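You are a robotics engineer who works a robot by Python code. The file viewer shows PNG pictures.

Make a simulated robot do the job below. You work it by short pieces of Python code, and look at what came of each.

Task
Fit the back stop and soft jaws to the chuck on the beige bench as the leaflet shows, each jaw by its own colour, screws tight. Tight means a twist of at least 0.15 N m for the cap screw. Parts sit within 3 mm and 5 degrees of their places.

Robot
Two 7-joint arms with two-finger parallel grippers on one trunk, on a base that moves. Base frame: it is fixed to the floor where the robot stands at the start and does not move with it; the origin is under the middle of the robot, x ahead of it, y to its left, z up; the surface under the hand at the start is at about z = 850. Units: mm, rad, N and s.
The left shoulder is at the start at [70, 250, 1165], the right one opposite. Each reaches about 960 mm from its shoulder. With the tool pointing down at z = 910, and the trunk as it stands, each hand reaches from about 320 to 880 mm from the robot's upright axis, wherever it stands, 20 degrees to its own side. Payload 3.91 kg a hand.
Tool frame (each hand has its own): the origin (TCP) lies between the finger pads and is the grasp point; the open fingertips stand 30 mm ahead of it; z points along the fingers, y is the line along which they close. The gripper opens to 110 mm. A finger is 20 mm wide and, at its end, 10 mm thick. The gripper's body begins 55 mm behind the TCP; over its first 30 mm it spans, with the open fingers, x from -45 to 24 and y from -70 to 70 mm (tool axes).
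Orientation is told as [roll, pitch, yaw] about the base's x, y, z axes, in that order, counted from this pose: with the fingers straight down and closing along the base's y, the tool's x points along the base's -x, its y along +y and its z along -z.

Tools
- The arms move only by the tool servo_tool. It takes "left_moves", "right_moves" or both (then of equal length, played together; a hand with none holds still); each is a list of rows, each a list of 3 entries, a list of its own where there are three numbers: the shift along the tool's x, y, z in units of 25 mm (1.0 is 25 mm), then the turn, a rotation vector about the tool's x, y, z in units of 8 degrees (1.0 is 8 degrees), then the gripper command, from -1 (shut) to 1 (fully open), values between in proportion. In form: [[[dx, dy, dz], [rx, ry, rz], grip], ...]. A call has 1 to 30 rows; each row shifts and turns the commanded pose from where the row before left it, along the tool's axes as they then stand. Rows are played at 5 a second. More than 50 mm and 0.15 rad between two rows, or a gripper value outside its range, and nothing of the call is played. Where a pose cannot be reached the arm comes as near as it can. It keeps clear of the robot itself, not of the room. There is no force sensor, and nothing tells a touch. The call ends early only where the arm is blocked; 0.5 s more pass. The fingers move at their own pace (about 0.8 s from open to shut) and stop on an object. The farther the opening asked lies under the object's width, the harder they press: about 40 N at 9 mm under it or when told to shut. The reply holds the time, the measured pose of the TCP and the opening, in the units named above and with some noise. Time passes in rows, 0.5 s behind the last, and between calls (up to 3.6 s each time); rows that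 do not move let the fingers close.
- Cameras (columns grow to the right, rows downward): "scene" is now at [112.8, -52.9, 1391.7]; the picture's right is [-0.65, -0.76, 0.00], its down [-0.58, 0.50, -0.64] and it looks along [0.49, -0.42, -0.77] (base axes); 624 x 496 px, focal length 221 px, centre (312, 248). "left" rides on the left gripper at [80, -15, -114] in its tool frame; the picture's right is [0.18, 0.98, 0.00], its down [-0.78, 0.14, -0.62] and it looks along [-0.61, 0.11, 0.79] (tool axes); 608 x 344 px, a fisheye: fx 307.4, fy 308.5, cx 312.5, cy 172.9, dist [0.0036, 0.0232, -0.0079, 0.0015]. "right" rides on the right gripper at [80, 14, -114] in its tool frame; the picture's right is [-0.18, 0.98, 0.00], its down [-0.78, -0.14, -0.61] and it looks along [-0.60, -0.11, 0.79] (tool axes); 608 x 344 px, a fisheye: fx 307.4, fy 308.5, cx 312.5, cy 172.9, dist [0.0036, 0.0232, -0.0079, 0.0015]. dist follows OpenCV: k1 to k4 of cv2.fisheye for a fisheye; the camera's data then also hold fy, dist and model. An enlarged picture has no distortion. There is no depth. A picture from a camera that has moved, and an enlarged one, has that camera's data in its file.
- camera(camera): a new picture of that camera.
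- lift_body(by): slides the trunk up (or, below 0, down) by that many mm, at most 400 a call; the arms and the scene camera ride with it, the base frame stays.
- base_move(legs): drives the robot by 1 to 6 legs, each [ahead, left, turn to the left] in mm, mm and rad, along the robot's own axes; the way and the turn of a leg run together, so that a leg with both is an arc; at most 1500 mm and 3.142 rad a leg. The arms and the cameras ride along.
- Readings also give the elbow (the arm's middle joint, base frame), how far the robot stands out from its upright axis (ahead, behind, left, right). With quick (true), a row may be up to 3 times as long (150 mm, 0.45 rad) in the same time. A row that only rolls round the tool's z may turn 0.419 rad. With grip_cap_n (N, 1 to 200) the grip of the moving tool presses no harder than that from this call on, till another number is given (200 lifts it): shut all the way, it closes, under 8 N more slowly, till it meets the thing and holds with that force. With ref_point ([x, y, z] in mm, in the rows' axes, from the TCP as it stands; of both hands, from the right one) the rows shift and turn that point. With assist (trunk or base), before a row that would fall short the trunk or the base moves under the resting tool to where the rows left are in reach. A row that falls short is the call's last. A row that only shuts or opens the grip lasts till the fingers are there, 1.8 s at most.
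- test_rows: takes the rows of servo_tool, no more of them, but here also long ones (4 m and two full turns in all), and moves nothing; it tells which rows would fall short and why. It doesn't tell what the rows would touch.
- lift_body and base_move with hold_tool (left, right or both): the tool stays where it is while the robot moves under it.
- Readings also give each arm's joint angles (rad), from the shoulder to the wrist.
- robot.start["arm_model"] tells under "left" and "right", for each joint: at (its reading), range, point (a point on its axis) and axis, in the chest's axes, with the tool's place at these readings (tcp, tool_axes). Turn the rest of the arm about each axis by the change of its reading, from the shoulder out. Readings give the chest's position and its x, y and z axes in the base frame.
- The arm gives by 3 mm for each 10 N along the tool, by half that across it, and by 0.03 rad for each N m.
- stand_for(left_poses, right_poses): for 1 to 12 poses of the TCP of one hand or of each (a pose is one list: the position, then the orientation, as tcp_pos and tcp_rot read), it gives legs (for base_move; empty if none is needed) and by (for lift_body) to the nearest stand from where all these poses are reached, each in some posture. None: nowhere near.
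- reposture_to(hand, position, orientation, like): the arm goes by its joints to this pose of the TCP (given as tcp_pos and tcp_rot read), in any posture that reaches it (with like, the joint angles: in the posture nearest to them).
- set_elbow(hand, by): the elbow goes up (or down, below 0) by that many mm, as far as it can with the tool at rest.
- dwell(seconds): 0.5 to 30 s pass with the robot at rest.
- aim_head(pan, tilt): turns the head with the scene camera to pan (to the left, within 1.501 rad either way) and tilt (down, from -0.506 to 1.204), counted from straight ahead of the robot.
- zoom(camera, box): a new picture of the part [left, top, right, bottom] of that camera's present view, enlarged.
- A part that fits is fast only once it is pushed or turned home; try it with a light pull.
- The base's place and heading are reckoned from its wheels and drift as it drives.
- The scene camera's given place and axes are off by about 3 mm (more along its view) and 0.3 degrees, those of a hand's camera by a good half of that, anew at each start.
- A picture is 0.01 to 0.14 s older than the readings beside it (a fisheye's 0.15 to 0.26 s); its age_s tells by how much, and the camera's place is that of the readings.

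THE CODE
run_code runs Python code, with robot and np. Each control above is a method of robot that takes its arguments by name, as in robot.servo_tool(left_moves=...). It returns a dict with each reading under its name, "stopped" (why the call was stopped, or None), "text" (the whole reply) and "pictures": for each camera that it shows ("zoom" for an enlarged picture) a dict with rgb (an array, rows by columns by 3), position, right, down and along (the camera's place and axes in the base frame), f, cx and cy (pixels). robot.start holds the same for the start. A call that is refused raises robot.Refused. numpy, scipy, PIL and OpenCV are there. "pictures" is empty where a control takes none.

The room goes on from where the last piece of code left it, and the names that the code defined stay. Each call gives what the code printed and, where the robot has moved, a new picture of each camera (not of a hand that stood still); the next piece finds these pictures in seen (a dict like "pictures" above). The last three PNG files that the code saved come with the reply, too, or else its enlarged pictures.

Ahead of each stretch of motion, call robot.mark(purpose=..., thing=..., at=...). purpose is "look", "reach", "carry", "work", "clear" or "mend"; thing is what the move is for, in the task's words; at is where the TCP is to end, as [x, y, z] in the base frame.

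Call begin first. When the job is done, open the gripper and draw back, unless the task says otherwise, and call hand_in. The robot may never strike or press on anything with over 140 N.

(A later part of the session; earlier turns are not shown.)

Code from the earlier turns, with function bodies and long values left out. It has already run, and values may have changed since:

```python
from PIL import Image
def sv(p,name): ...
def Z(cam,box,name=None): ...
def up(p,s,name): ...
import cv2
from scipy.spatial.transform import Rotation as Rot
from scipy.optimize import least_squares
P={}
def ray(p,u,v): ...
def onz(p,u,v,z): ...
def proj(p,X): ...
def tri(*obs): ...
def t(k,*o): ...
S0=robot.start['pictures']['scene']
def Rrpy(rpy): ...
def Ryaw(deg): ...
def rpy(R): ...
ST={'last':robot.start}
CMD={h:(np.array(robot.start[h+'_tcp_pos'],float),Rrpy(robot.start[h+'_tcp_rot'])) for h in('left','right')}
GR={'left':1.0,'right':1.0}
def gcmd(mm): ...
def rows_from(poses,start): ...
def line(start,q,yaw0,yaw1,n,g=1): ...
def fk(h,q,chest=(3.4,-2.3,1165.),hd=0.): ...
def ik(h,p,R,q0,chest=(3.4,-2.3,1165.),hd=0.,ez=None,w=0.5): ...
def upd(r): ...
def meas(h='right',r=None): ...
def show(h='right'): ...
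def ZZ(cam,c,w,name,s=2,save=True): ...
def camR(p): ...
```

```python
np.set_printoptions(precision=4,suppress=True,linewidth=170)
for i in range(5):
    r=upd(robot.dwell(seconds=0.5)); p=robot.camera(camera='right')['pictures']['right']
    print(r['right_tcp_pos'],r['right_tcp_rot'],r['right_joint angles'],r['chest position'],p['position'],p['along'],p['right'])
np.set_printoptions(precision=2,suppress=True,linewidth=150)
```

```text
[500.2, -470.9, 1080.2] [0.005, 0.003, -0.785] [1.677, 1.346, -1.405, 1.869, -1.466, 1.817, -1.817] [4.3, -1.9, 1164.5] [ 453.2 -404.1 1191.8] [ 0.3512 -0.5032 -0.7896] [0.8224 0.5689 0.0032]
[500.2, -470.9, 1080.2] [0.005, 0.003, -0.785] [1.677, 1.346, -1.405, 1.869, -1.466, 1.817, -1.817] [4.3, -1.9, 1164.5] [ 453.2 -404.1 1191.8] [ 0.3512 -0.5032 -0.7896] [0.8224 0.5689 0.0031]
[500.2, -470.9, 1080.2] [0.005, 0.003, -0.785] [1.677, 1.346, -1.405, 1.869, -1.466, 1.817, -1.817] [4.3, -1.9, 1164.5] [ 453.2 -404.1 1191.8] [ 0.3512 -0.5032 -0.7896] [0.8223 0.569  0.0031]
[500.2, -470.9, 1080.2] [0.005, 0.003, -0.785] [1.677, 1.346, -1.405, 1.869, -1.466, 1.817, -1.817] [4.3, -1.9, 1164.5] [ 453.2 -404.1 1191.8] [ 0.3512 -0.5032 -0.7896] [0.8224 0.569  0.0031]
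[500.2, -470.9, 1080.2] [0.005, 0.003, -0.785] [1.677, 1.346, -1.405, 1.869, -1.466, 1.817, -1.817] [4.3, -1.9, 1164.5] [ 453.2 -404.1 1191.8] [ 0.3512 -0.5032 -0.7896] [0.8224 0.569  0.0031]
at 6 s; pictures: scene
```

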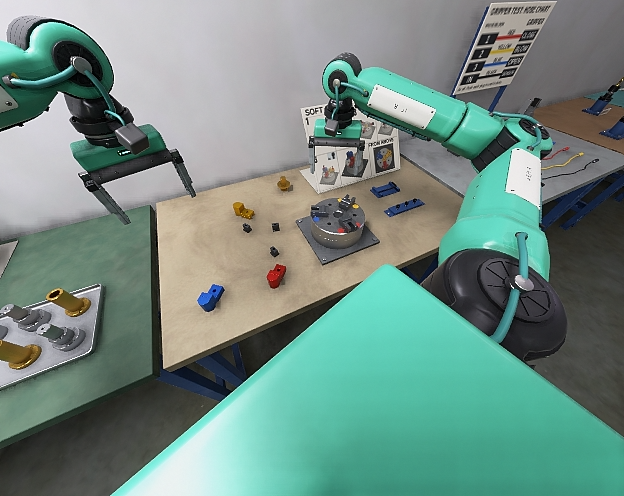

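```python
def rz(deg): a=np.radians(deg); return np.array([[np.cos(a),-np.sin(a),0],[np.sin(a),np.cos(a),0],[0,0,1]])
def adj(p,d):
    # camera corrected by d=(shift in base mm, rotvec in base mrad)
    q=dict(p); Rd=Rot.from_rotvec(np.array(d[3:])/1000).as_matrix()
    q['position']=np.array(p['position'])+d[:3]
    for k in('right','down','along'): q[k]=Rd@np.array(p[k])
    return q
# jaw index: 0 red, 1 yellow (+120), 2 blue (+240); local (r,t,h), t to the left looking outward
names=['rb','cr','ct','rin','w','h','rs','sw','ro','cw','fl']
d0=np.array([53,67,28,30,16,17,59,6,85,7.5,2.])
def cpt(D,j,kind,sg):
    loc={'blk':None,'col':(D['cr'],sg*D['ct'],0),'in':(D['rin'],sg*D['w'],D['h']),'inb':(D['rin'],sg*D['w'],0),'se':(D['rs'],sg*D['sw'],D['h']),'seo':(D['rs'],sg*D['w'],D['h']),'out':(D['ro'],sg*D['w'],D['h']),'ch':(D['ro'],sg*D['cw'],D['h'])}[kind]
    if kind=='blk': return rz(120*j+60)@np.array([D['rb'],0,0])
    return rz(120*j)@np.array(loc)
OB={'r_ch':[(0,'blk',0,420,644),(1,'blk',0,534,908),(2,'blk',0,749,671),(0,'col',1,507.5,494),(1,'col',-1,312,757),(0,'in',1,539,662),(0,'in',-1,661,671),(0,'se',1,600,549),(0,'se',-1,650,553),(0,'out',1,579,434),(0,'out',-1,712,448),(1,'in',1,492,864),(1,'out',-1,271,848),(1,'out',1,317,934),(2,'out',-1,758,965),(2,'in',-1,621,873)],
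'r1_ch':[(0,'blk',0,262,249.5),(1,'blk',0,755,430),(1,'col',-1,323.5,498),(1,'col',1,605.5,591.5),(2,'in',-1,752,279),(2,'in',1,717,50),(2,'se',-1,929,181),(2,'se',1,923,84),(2,'out',-1,1091,214),(2,'ch',-1,1091,161),(2,'ch',1,1087,35),(0,'in',1,330,113),(1,'in',-1,409,364),(1,'in',1,588,428),(1,'out',-1,350,645),(1,'out',1,514,695)],
'r1_yel':[(0,'blk',0,177,87),(1,'col',-1,316,652.5),(1,'col',1,958.5,865.5),(1,'in',-1,509,348),(1,'in',1,918,492),(1,'se',-1,547,752),(1,'se',1,709,808),(1,'seo',-1,432,716),(1,'seo',1,820,843),(1,'out',-1,376,987),(1,'out',1,747,1102),(1,'ch',-1,464,1016),(1,'ch',1,658,1076),(1,'inb',-1,551,285),(1,'inb',1,939,425)],
'r1_blue':[(1,'blk',0,278,822),(2,'in',-1,271,494),(2,'se',-1,658,281),(2,'se',1,641,71),(2,'seo',-1,667,421),(2,'out',-1,1010,354),(2,'ch',-1,1007,241)],
's_ch':[(2,'blk',0,529,446),(0,'blk',0,834,342),(1,'blk',0,538,216),(0,'col',-1,668.5,528),(1,'col',-1,845.5,237),(2,'col',1,374,391.5),(0,'in',-1,644,372),(0,'in',1,754,336),(1,'in',1,644,196),(1,'in',-1,750,241),(2,'in',1,519,313),(2,'in',-1,523,236),(2,'out',1,305,303),(2,'out',-1,314,225),(0,'out',-1,762,514),(0,'out',1,873,474),(1,'out',-1,847,133),(1,'out',1,745,93)]}
grp={'r_ch':0,'r1_ch':1,'r1_yel':1,'r1_blue':1,'s_ch':2}
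def f(x,pr=False):
    C=x[:3];th=x[3];D=dict(zip(names,x[4:15]));res=[]
    for k,o in OB.items():
        p=adj(P[k],x[15+6*grp[k]:21+6*grp[k]])
        e=np.array([proj(p,C+rz(th)@cpt(D,j,kd,sg))-(u,v) for j,kd,sg,u,v in o]); res+=list(e.ravel()/1.0)
        if pr: print(k,np.round(e,1).tolist())
    res+=list(x[15:]/np.array([1,1,1,2,2,2]*2+[3,3,3,5,5,5]))+[x[14]-2]
    return res
sol=least_squares(f,np.r_[458,-457,929,165,d0,np.zeros(18)],loss='soft_l1');x=sol.x;f(x,True)
print(x[:4],dict(zip(names,np.round(x[4:15],2))),x[15:].reshape(3,6))
```

```text
r_ch [[-0.0, 0.1], [0.5, -0.2], [0.6, 0.0], [0.0, 1.1], [0.4, -0.2], [0.0, -0.4], [-1.7, 0.4], [-2.4, -1.6], [0.4, -1.1], [1.7, 2.3], [0.5, 0.2], [0.1, -0.3], [-1.5, -0.7], [0.2, 0.3], [-0.3, 0.3], [-0.4, 0.1]]
r1_ch [[0.5, 0.8], [-0.1, 0.8], [0.1, 0.6], [0.1, 0.7], [0.4, 1.1], [-0.7, 4.2], [1.0, 0.1], [-1.0, 0.1], [1.4, 0.1], [0.5, 1.2], [2.1, 0.3], [-0.2, 1.8], [-1.1, 0.4], [0.5, 0.9], [0.3, 0.5], [-2.7, 0.5]]
r1_yel [[0.1, -0.1], [0.2, 0.1], [0.1, 0.3], [-0.8, -1.1], [1.7, 1.9], [0.1, 1.3], [-0.7, -1.4], [0.6, -0.5], [-1.5, -0.0], [0.9, 0.2], [-3.3, -0.8], [0.4, -1.6], [1.6, -1.0], [-1.6, -1.0], [-1.5, -0.3]]
r1_blue [[-0.4, 0.7], [1.2, 1.9], [-0.6, 0.3], [-1.0, -0.2], [1.8, -2.0], [-0.4, -1.1], [0.5, -0.8]]
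s_ch [[-0.2, 0.3], [-0.8, 0.9], [-0.1, 0.5], [-0.5, 0.4], [-0.2, 0.3], [0.7, -0.3], [1.5, -0.3], [0.2, -0.8], [1.4, 0.6], [0.5, -0.5], [-0.0, 2.4], [-0.4, -0.8], [-1.0, 0.8], [-0.1, -0.8], [-0.6, -0.4], [0.9, -0.6], [0.1, 0.2], [-0.3, -0.3]]
[ 453.43 -456.08  935.04  164.93] {'rb': np.float64(51.67), 'cr': np.float64(65.44), 'ct': np.float64(27.83), 'rin': np.float64(30.18), 'w': np.float64(15.65), 'h': np.float64(17.15), 'rs': np.float64(59.7), 'sw': np.float64(6.54), 'ro': np.float64(84.42), 'cw': np.float64(8.33), 'fl': np.float64(2.0)} [[-0.1   1.03 -0.34  3.14  0.5  -1.45]
 [ 0.3  -0.78  0.04  1.98 -0.13  2.34]
 [-2.03 -0.94  4.81 -0.09  4.88 -1.2 ]]
at 6 s; pictures: none, as the robot has not moved
```

```python
YAW={'right':-45.,'left':0.}
TILT={'right':np.zeros(2),'left':np.zeros(2)}
def Rof(yaw,tilt): return Rot.from_rotvec([tilt[0],tilt[1],0]).as_matrix()@Ryaw(yaw)
def plan(h,wps,blend=40,acc=14.):
    # wps: (pos,yaw,gap_mm,v[mm/row]) ; rounded corners, eased speed
    W=[np.r_[CMD[h][0],YAW[h],(GR[h]+1)*55]]+[np.r_[w[0],w[1],w[2]] for w in wps]; V=[w[3] if len(w)>3 else 42 for w in wps]
    W=np.array(W,float); L=lambda a,b:max(np.linalg.norm(a[:3]-b[:3]),abs(a[3]-b[3])*42/8.2,1e-6)
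    pts=[W[0]];vs=[V[0]]
    def seg(a,b,v):
        n=max(2,int(L(a,b)/0.5))
        for i in range(1,n+1): pts.append(a+(b-a)*i/n); vs.append(v)
    cur=W[0]
    for i in range(1,len(W)):
        if i<len(W)-1:
            l0,l1=L(W[i-1],W[i]),L(W[i],W[i+1]); bl=wps[i-1][4] if len(wps[i-1])>4 else blend
            b=min(bl,l0*.5,l1*.5)
            a=W[i]+(W[i-1]-W[i])*b/l0; c=W[i]+(W[i+1]-W[i])*b/l1
            seg(cur,a,V[i-1]); n=max(4,int(4*b))
            for k in range(1,n+1):
                u=k/n; pts.append((1-u)**2*a+2*u*(1-u)*W[i]+u*u*c); vs.append(V[i-1]*(1-u)+V[i]*u)
            cur=c
        else: seg(cur,W[i],V[i-1])
    pts=np.array(pts);v=np.array(vs,float);ds=np.array([L(a,b) for a,b in zip(pts[:-1],pts[1:])])
    v[0]=min(v[0],4);v[-1]=min(v[-1],2)
    for i in range(1,len(v)): v[i]=min(v[i],np.sqrt(v[i-1]**2+2*acc*ds[i-1]))
    for i in range(len(v)-2,-1,-1): v[i]=min(v[i],np.sqrt(v[i+1]**2+2*acc*ds[i]))
    tt=np.r_[0,np.cumsum(ds/((v[1:]+v[:-1])/2))]; n=max(1,int(np.ceil(tt[-1])))
    return [np.array([np.interp(tt[-1]*k/n,tt,pts[:,j]) for j in range(5)]) for k in range(1,n+1)]
LOG=[]
def play(S,h='right',tilt=None,test=False,other=None,**kw):
    t0=TILT[h].copy(); t1=t0 if tilt is None else np.array(tilt,float); N=len(S)
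    poses=[(s[:3],Rof(s[3],t0+(t1-t0)*(i+1)/N),gcmd(s[4])) for i,s in enumerate(S)]
    if test:
        print(N,'rows',robot.test_rows(**{h+'_moves':rows_from(poses,CMD[h])[:30]})['text']); return
    nch=int(np.ceil(N/30)); sz=int(np.ceil(N/nch))
    for i in range(0,N,sz):
        ch=poses[i:i+sz]; a={h+'_moves':rows_from(ch,CMD[h])}
        if other is not None:
            o='left'; OS=other+[other[-1]]*max(0,N-len(other)); och=[(s[:3],Rof(s[3],TILT[o]),gcmd(s[4])) for s in OS[i:i+len(ch)]]
            a['left_moves']=rows_from(och,CMD[o])
        r=upd(robot.servo_tool(**a,**kw))
        k=i+len(ch)-1; CMD[h]=(ch[-1][0].copy(),ch[-1][1]); YAW[h]=S[k][3]; GR[h]=ch[-1][2]; TILT[h]=t0+(t1-t0)*(k+1)/N
        if other is not None: CMD['left']=(och[-1][0].copy(),och[-1][1]); YAW['left']=OS[k][3]; GR['left']=och[-1][2]
        if r['stopped']: print('STOPPED',r['text']); break
    p=r['pictures'].get(h)
    if p is not None:
        a,R=meas(h); LOG.append((CMD[h][0].copy(),CMD[h][1],a,R,np.array(p['position']),camR(p),r[h+'_joint angles']))
        print('cam in read',R.T@(p['position']-a),'cam in cmd',CMD[h][1].T@(p['position']-CMD[h][0]),1000*Rot.from_matrix(R.T@camR(p)).as_rotvec())
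    show(h); return r
def go(wps,h='right',blend=40,**kw): return play(plan(h,wps,blend),h,**kw)
w=[((765,-467,1005),-90,50),((772,-467,960),-90,50,20)]
go(w,test=True)
print(np.array(plan('right',w)))
```

```text
11 rows every row is in reach
[[ 509.63 -469.89 1077.27  -46.64  107.82]
 [ 531.26 -469.65 1071.15  -50.31  102.92]
 [ 564.8  -469.27 1061.66  -56.     95.33]
 [ 602.94 -468.83 1050.86  -62.48   86.69]
 [ 641.09 -468.4  1040.07  -68.96   78.06]
 [ 679.23 -467.97 1029.28  -75.43   69.42]
 [ 717.37 -467.54 1018.48  -81.91   60.78]
 [ 753.09 -467.14 1006.96  -87.94   52.75]
 [ 767.82 -467.    985.99  -89.98   50.03]
 [ 770.75 -467.    968.03  -90.     50.  ]
 [ 772.   -467.    960.    -90.     50.  ]]
at 6 s; pictures: scene
```

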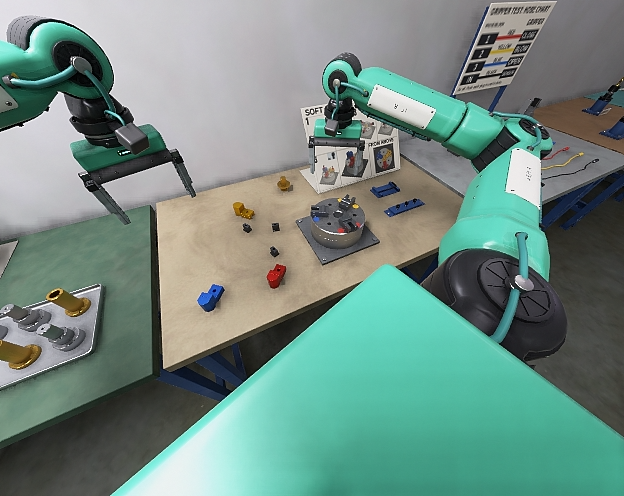

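```python
go([((762,-466,1005),-90,50),((768,-466,965),-90,50,20)])
ZZ('right',(290,100),140,'r2_stop');ZZ('scene',(362,135),104,'s_leaf3')
```

```text
stopped None t 8.8 pos [768.2, -464.5, 965.5] rot [ -0.06   0.   -90.07] gap 50.3 q [1.55, 0.681, -1.531, 0.796, -1.604, 1.576, -1.456] elbow [391.5, -489.3, 1160.0] cmd [ 768. -466.  965.] [  0.   0. -90.]
at 9 s; pictures: scene, right, r2_stop.png, s_leaf3.png
```

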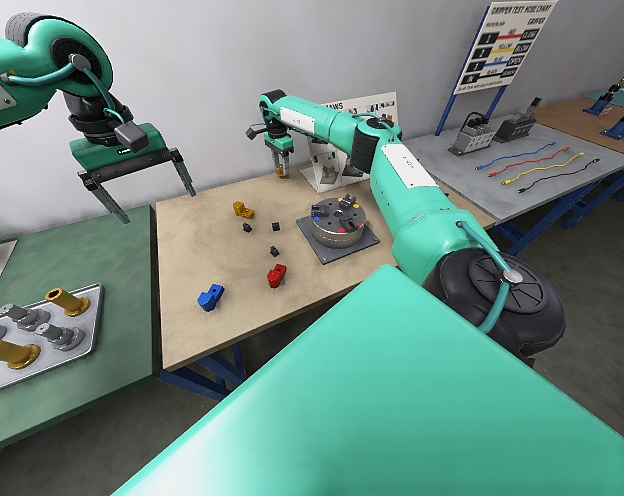

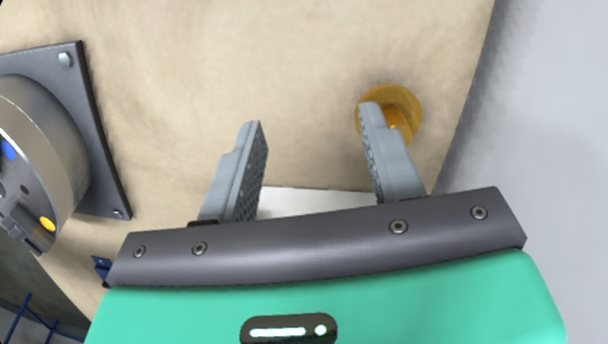

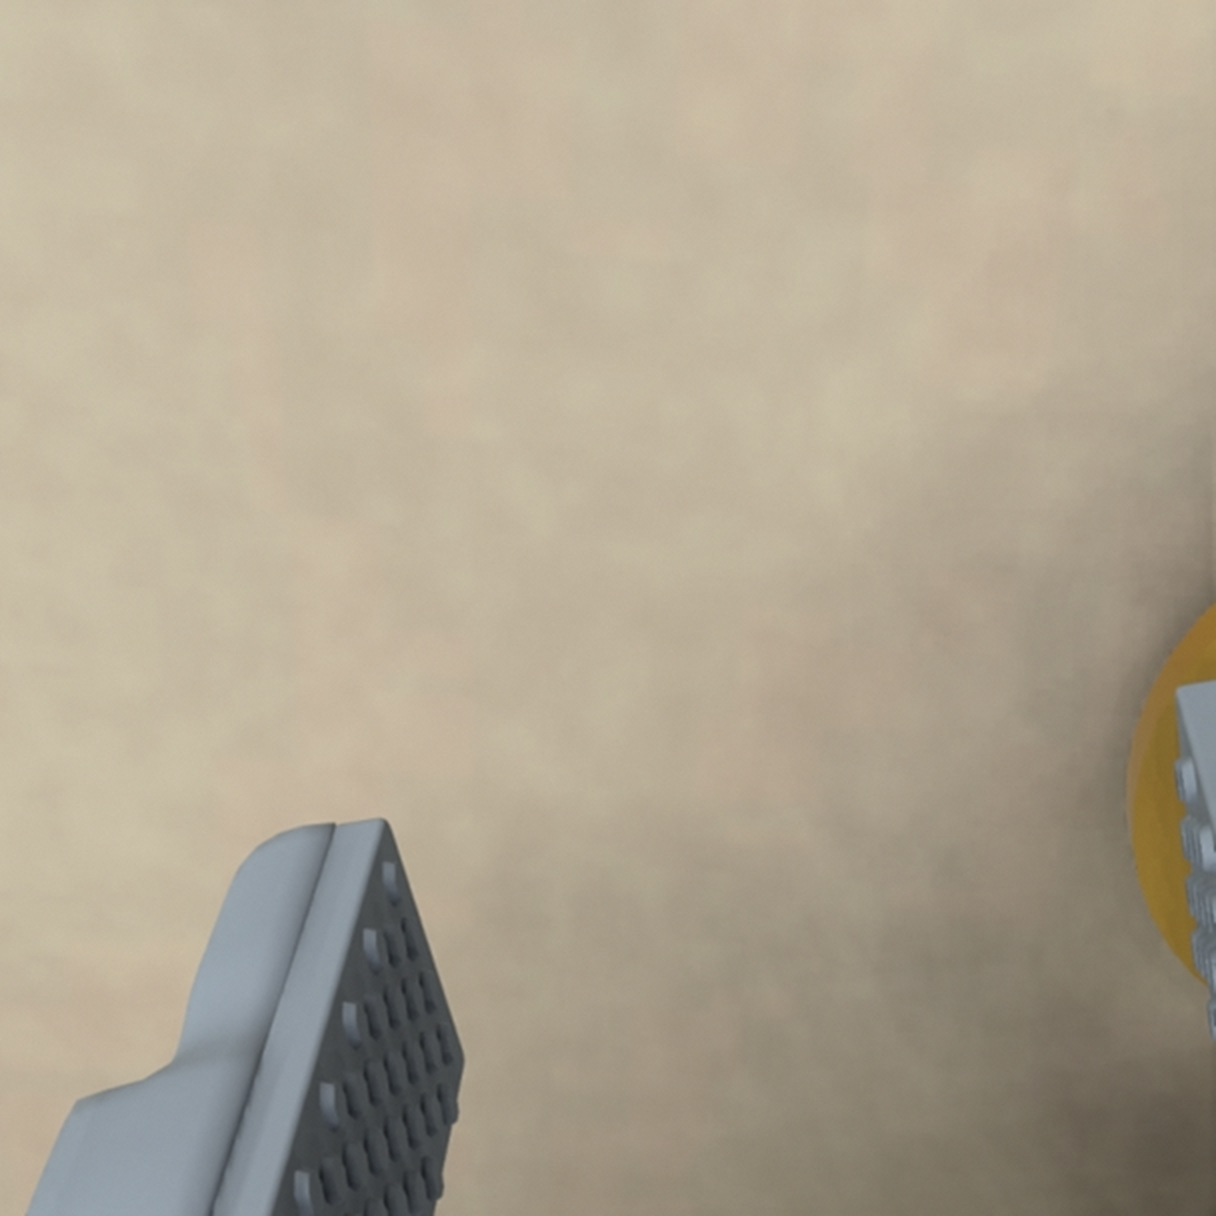

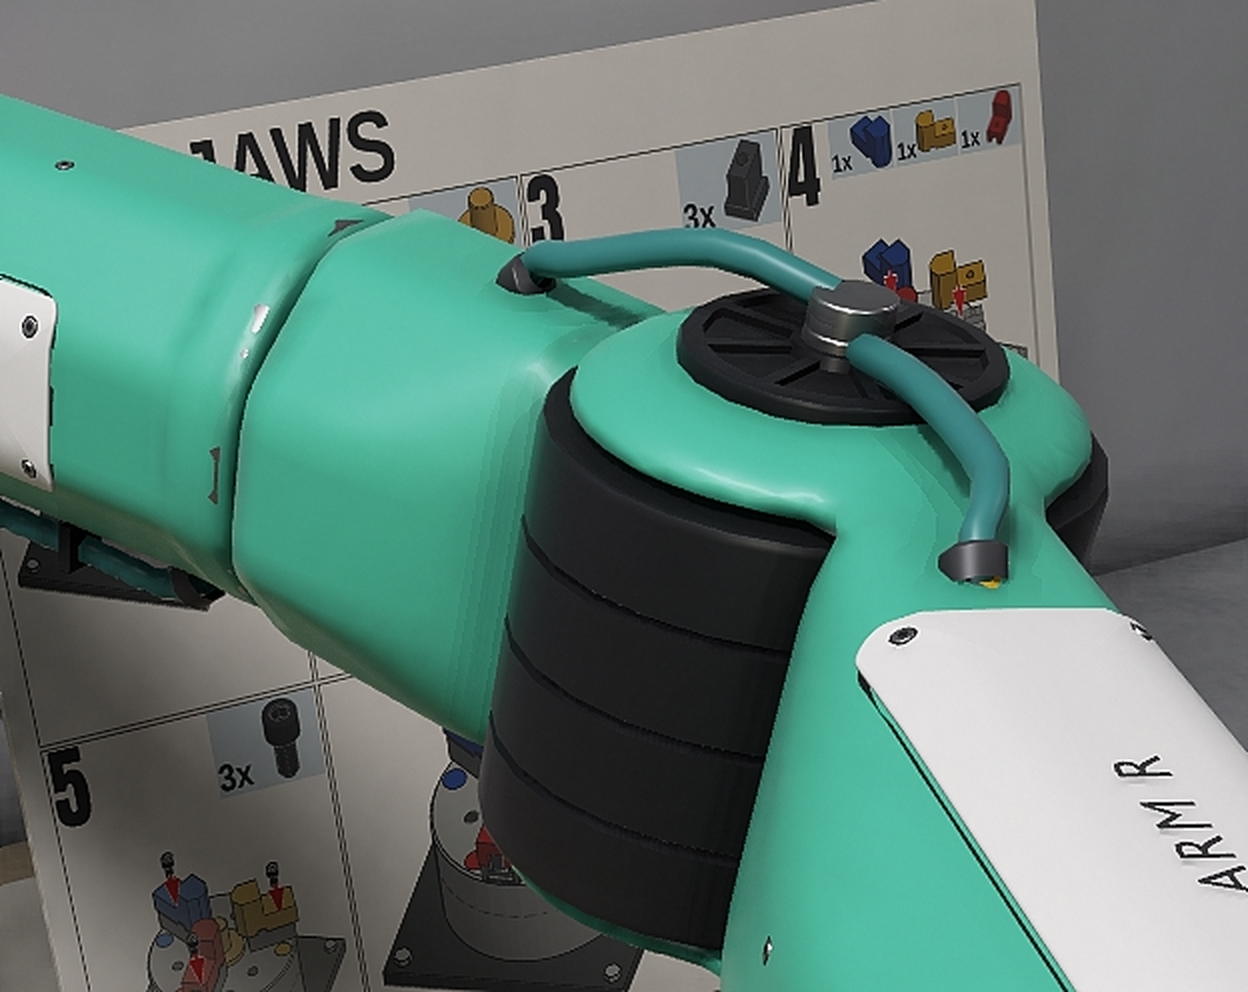

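```python
ZZ('right',(385,115),110,'r2_stop');ZZ('scene',(284,170),70,'s2_stop')
print(proj(P['s2_stop'],[[772,-467,903],[772,-467,850],[819,-497,875],[768,-465,935]]))
print(P['s2_stop']['position'],P['r2_stop']['position'])
print(proj(P['r2_stop'],[[772,-467,903],[772,-467,875],[819,-497,875]]))
print(ST['last']['text'])
```

```text
[[608.24 629.76]
 [630.88 834.04]
 [606.51 603.48]
 [596.84 507.88]]
[ 115.2  -52.3 1389.4] [ 783.1 -386.7 1076.5]
[[-110.06  536.81]
 [-115.73  361.27]
 [ 582.63  639.01]]
time: 8.8
left_tcp_pos: [553.1, -51.3, 1147.6]
left_tcp_rot: [0.003, 0.0, 0.002]
left_finger_gap: 110.1
left_joint angles: [1.941, 0.185, -1.59, 1.503, -1.213, 1.644, -1.813]
left_elbow: [437.6, 302.1, 1306.5]
right_tcp_pos: [768.2, -464.5, 965.5]
right_tcp_rot: [-0.001, 0.0, -1.572]
right_finger_gap: 50.3
right_joint angles: [1.55, 0.681, -1.531, 0.796, -1.604, 1.576, -1.456]
right_elbow: [391.5, -489.3, 1160.0]
right joints allow a turn about the tool's z of: [4.363, -1.396]
trunk travel left (down, up): [-600.0, 340.0]
robot x, y, heading: [0.0, -1.4, -0.001]
stands out: [824.0, 290.0, 367.0, 557.0]
chest position: [5.1, -1.3, 1162.4]
chest axes: [[1.0, 0.0001, -0.0047], [-0.0001, 1.0, 0.0014], [0.0047, -0.0014, 1.0]]
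head pan, tilt: [-0.709, 0.869]
at 9 s; pictures: r2_stop.png, s2_stop.png
```

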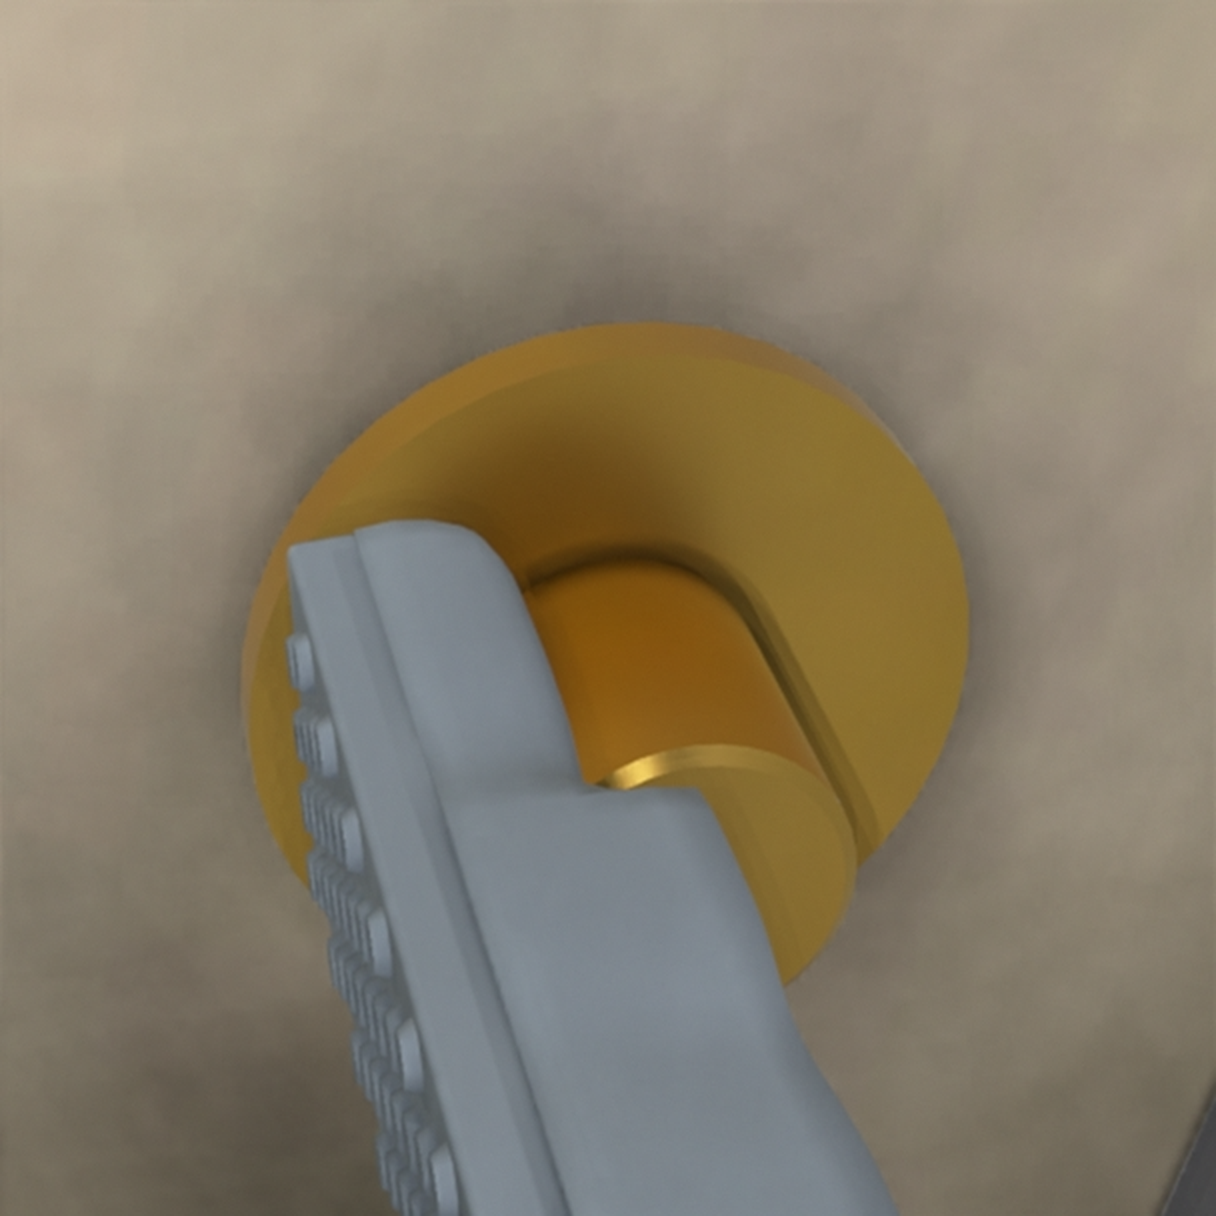

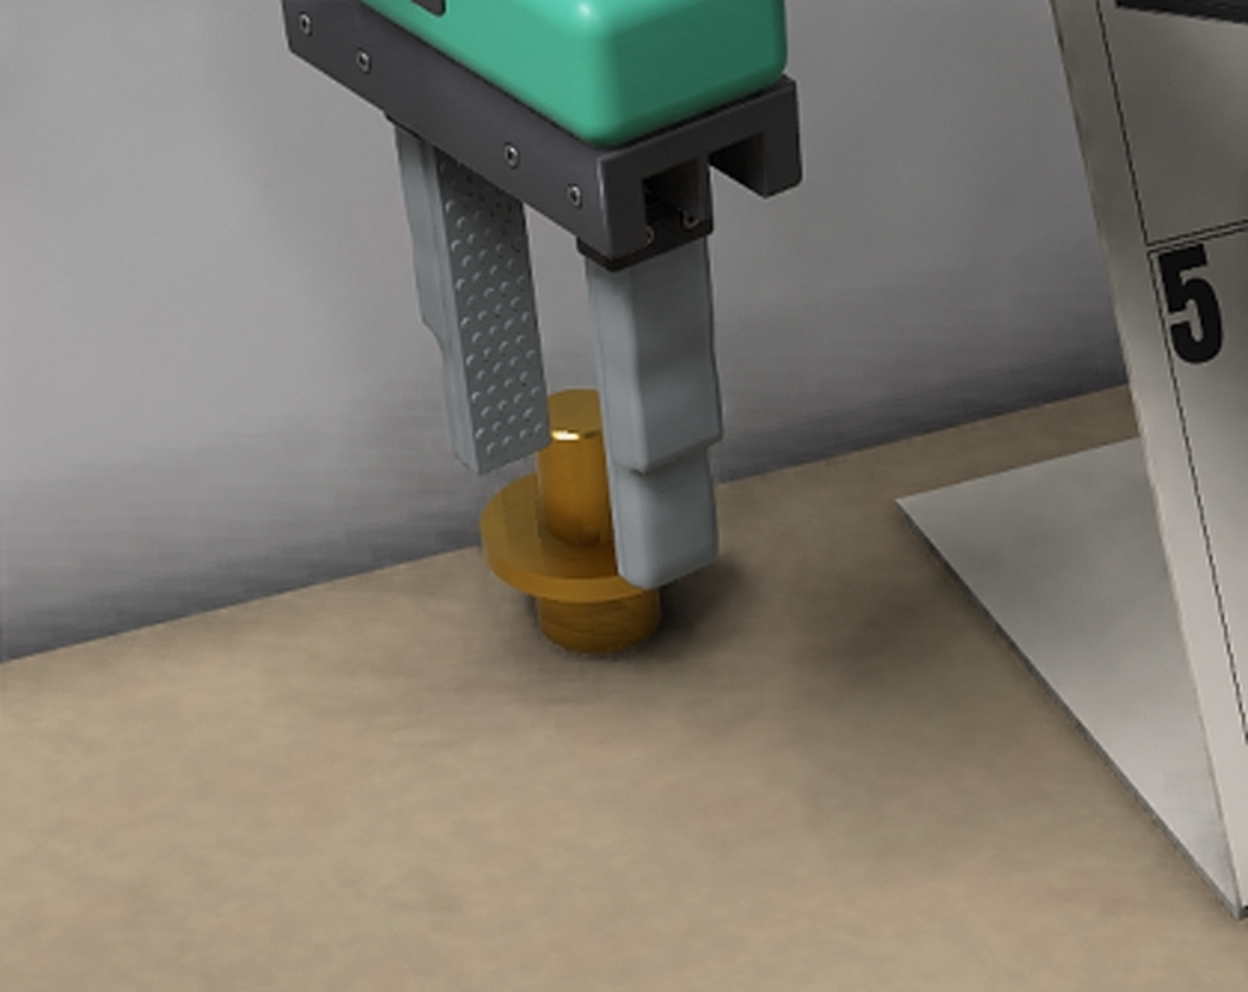

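```python
def overlay(p,curves,name,crop=None,col=(0,255,0)):
    s=p['s']; im=Image.fromarray(p['rgb']); im=np.array(im.resize((im.width*s,im.height*s),Image.LANCZOS))
    for c in curves:
        uv=proj(p,c)
        cv2.polylines(im,[np.round(uv*16).astype(np.int32)],False,col,1,cv2.LINE_AA,4)
    if crop: im=im[crop[1]:crop[3],crop[0]:crop[2]]
    Image.fromarray(im).save(name)
def circ(c,r,n=48,a0=0,a1=360): a=np.radians(np.linspace(a0,a1,n+1)); return np.array(c,float)+np.c_[r*np.cos(a),r*np.sin(a),0*a]
def fitcirc(p,uv,z):
    Q=np.array([onz(p,u,v,z) for u,v in uv])[:,:2]
    s=least_squares(lambda x:np.linalg.norm(Q-x[:2],axis=1)-x[2],np.r_[Q.mean(0),10]); return s.x,np.abs(s.fun).max()
a=P['r2_stop'];b=P['s2_stop']
for z in(870,875,880): print(z,fitcirc(a,[(670,355),(800,378),(900,450),(969,620),(940,760),(880,845),(450,410),(330,510),(255,680),(275,830)],z),onz(b,585,528,z))
for z in(898,903,908): print(z,fitcirc(a,[(700,744),(620,768),(790,762),(845,820),(855,890),(830,945),(790,983)],z),onz(b,575,413,z))
now=robot.camera(camera='scene')['pictures']['scene']
im=np.hstack([S0['rgb'][150:330,180:400],now['rgb'][150:330,180:400]]); Image.fromarray(im).resize((1320,540),Image.LANCZOS).save('a.png')
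ZZ('right',(65,130),200,'r2_ch')
```

```text
870 (array([ 821.51, -504.92,   27.06]), np.float64(0.2261866099290053)) [ 855.77 -516.57  870.  ]
875 (array([ 820.58, -502.06,   26.4 ]), np.float64(0.22070993657231597)) [ 848.64 -512.11  875.  ]
880 (array([ 819.65, -499.2 ,   25.75]), np.float64(0.21523326327086423)) [ 841.51 -507.64  880.  ]
898 (array([ 821.35, -505.2 ,   11.54]), np.float64(0.1404496297590878)) [ 858.22 -518.95  898.  ]
903 (array([ 820.28, -501.88,   11.22]), np.float64(0.136515466578361)) [ 850.66 -514.2   903.  ]
908 (array([ 819.21, -498.56,   10.9 ]), np.float64(0.13258130341245256)) [ 843.1  -509.46  908.  ]
at 9 s; pictures: a.png, r2_ch.png
```

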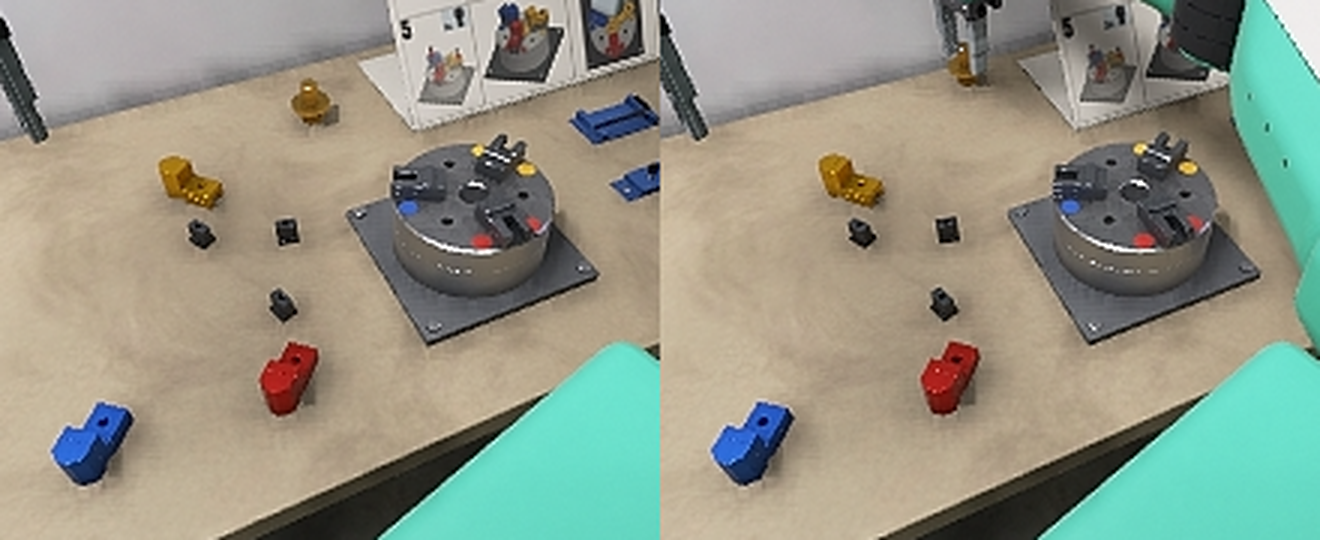

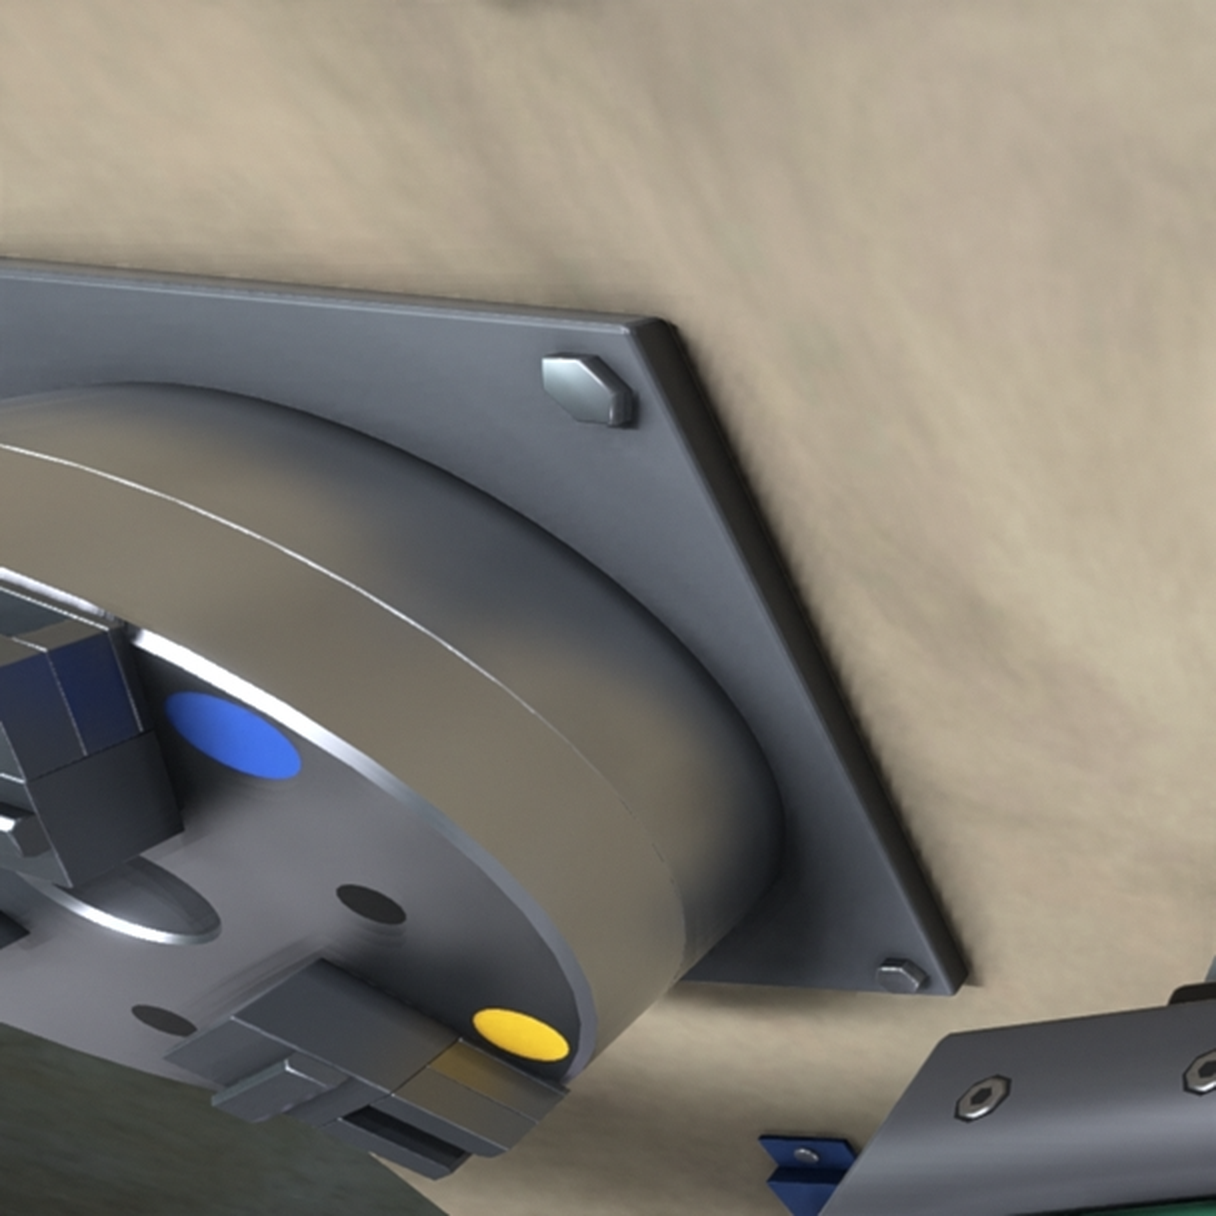

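```python
print(P['r2_stop']['age_s'],P['s2_stop']['age_s'])
r=upd(robot.dwell(seconds=1.0)); show()
p=robot.camera(camera='right')['pictures']['right']; up(p,2,'a.png')
ZZ('scene',(284,170),70,'s3_stop')
```

```text
0.239 0.11
stopped None t 10.1 pos [768.1, -464.8, 965.5] rot [ -0.06   0.   -90.07] gap 50.3 q [1.55, 0.681, -1.531, 0.796, -1.604, 1.576, -1.456] elbow [391.5, -489.3, 1160.0] cmd [ 768. -466.  965.] [  0.   0. -90.]
at 10 s; pictures: scene, a.png, s3_stop.png
```

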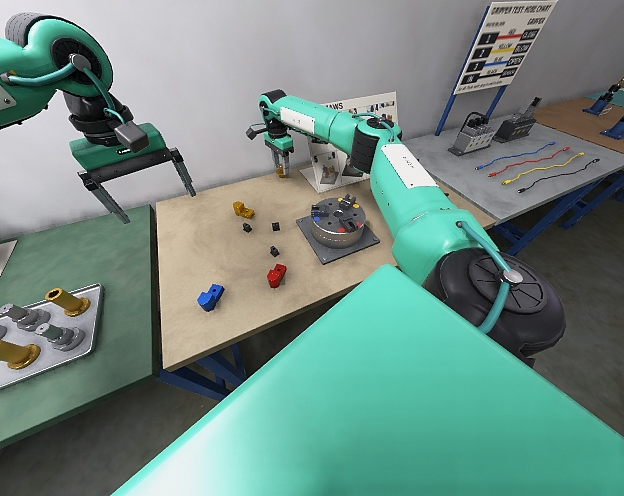

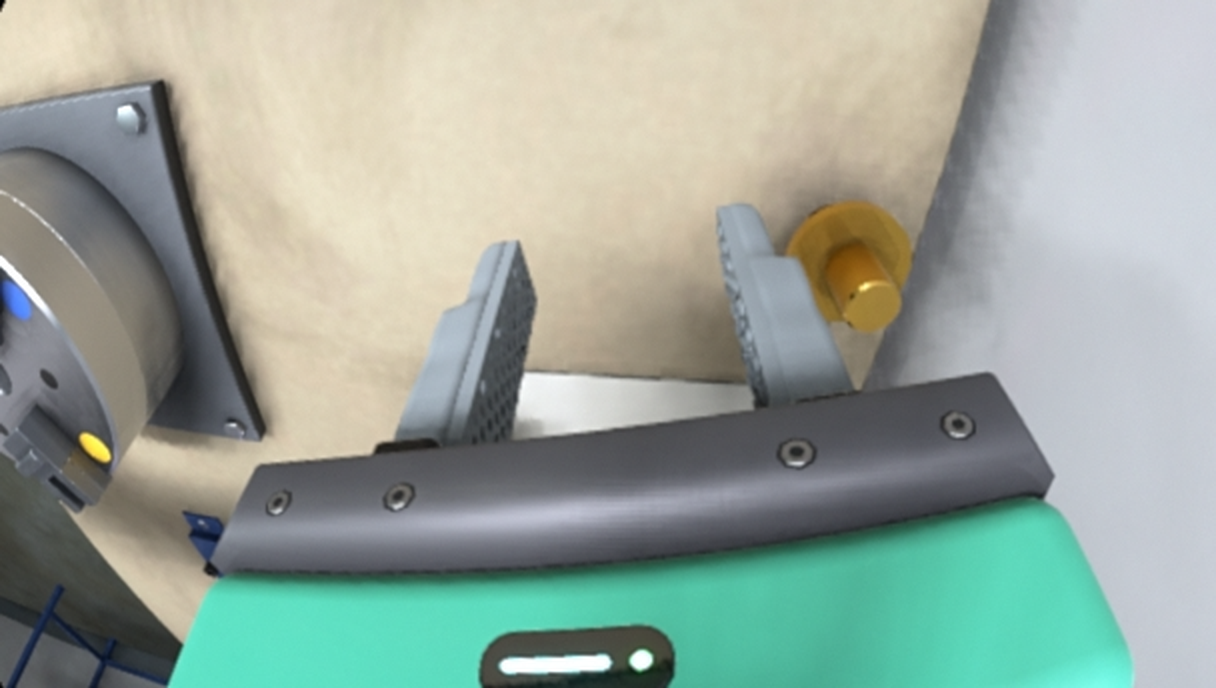

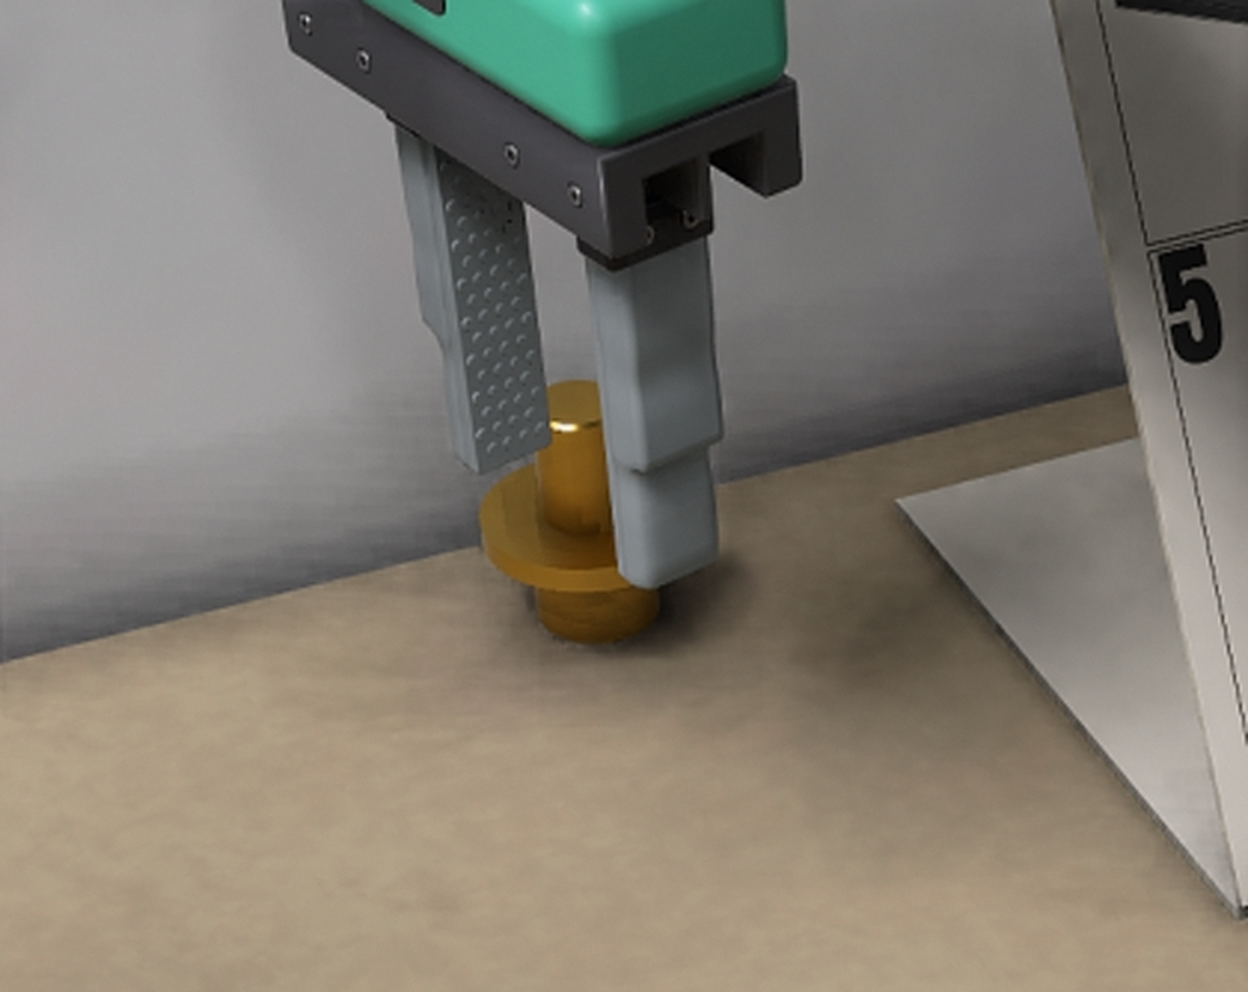

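```python
ZZ('right',(425,130),102,'r3_stop');ZZ('right',(470,110),220,'r3_wall');ZZ('scene',(290,140),130,'s3_leaf')
```

```text
at 10 s; pictures: r3_stop.png, r3_wall.png, s3_leaf.png
```

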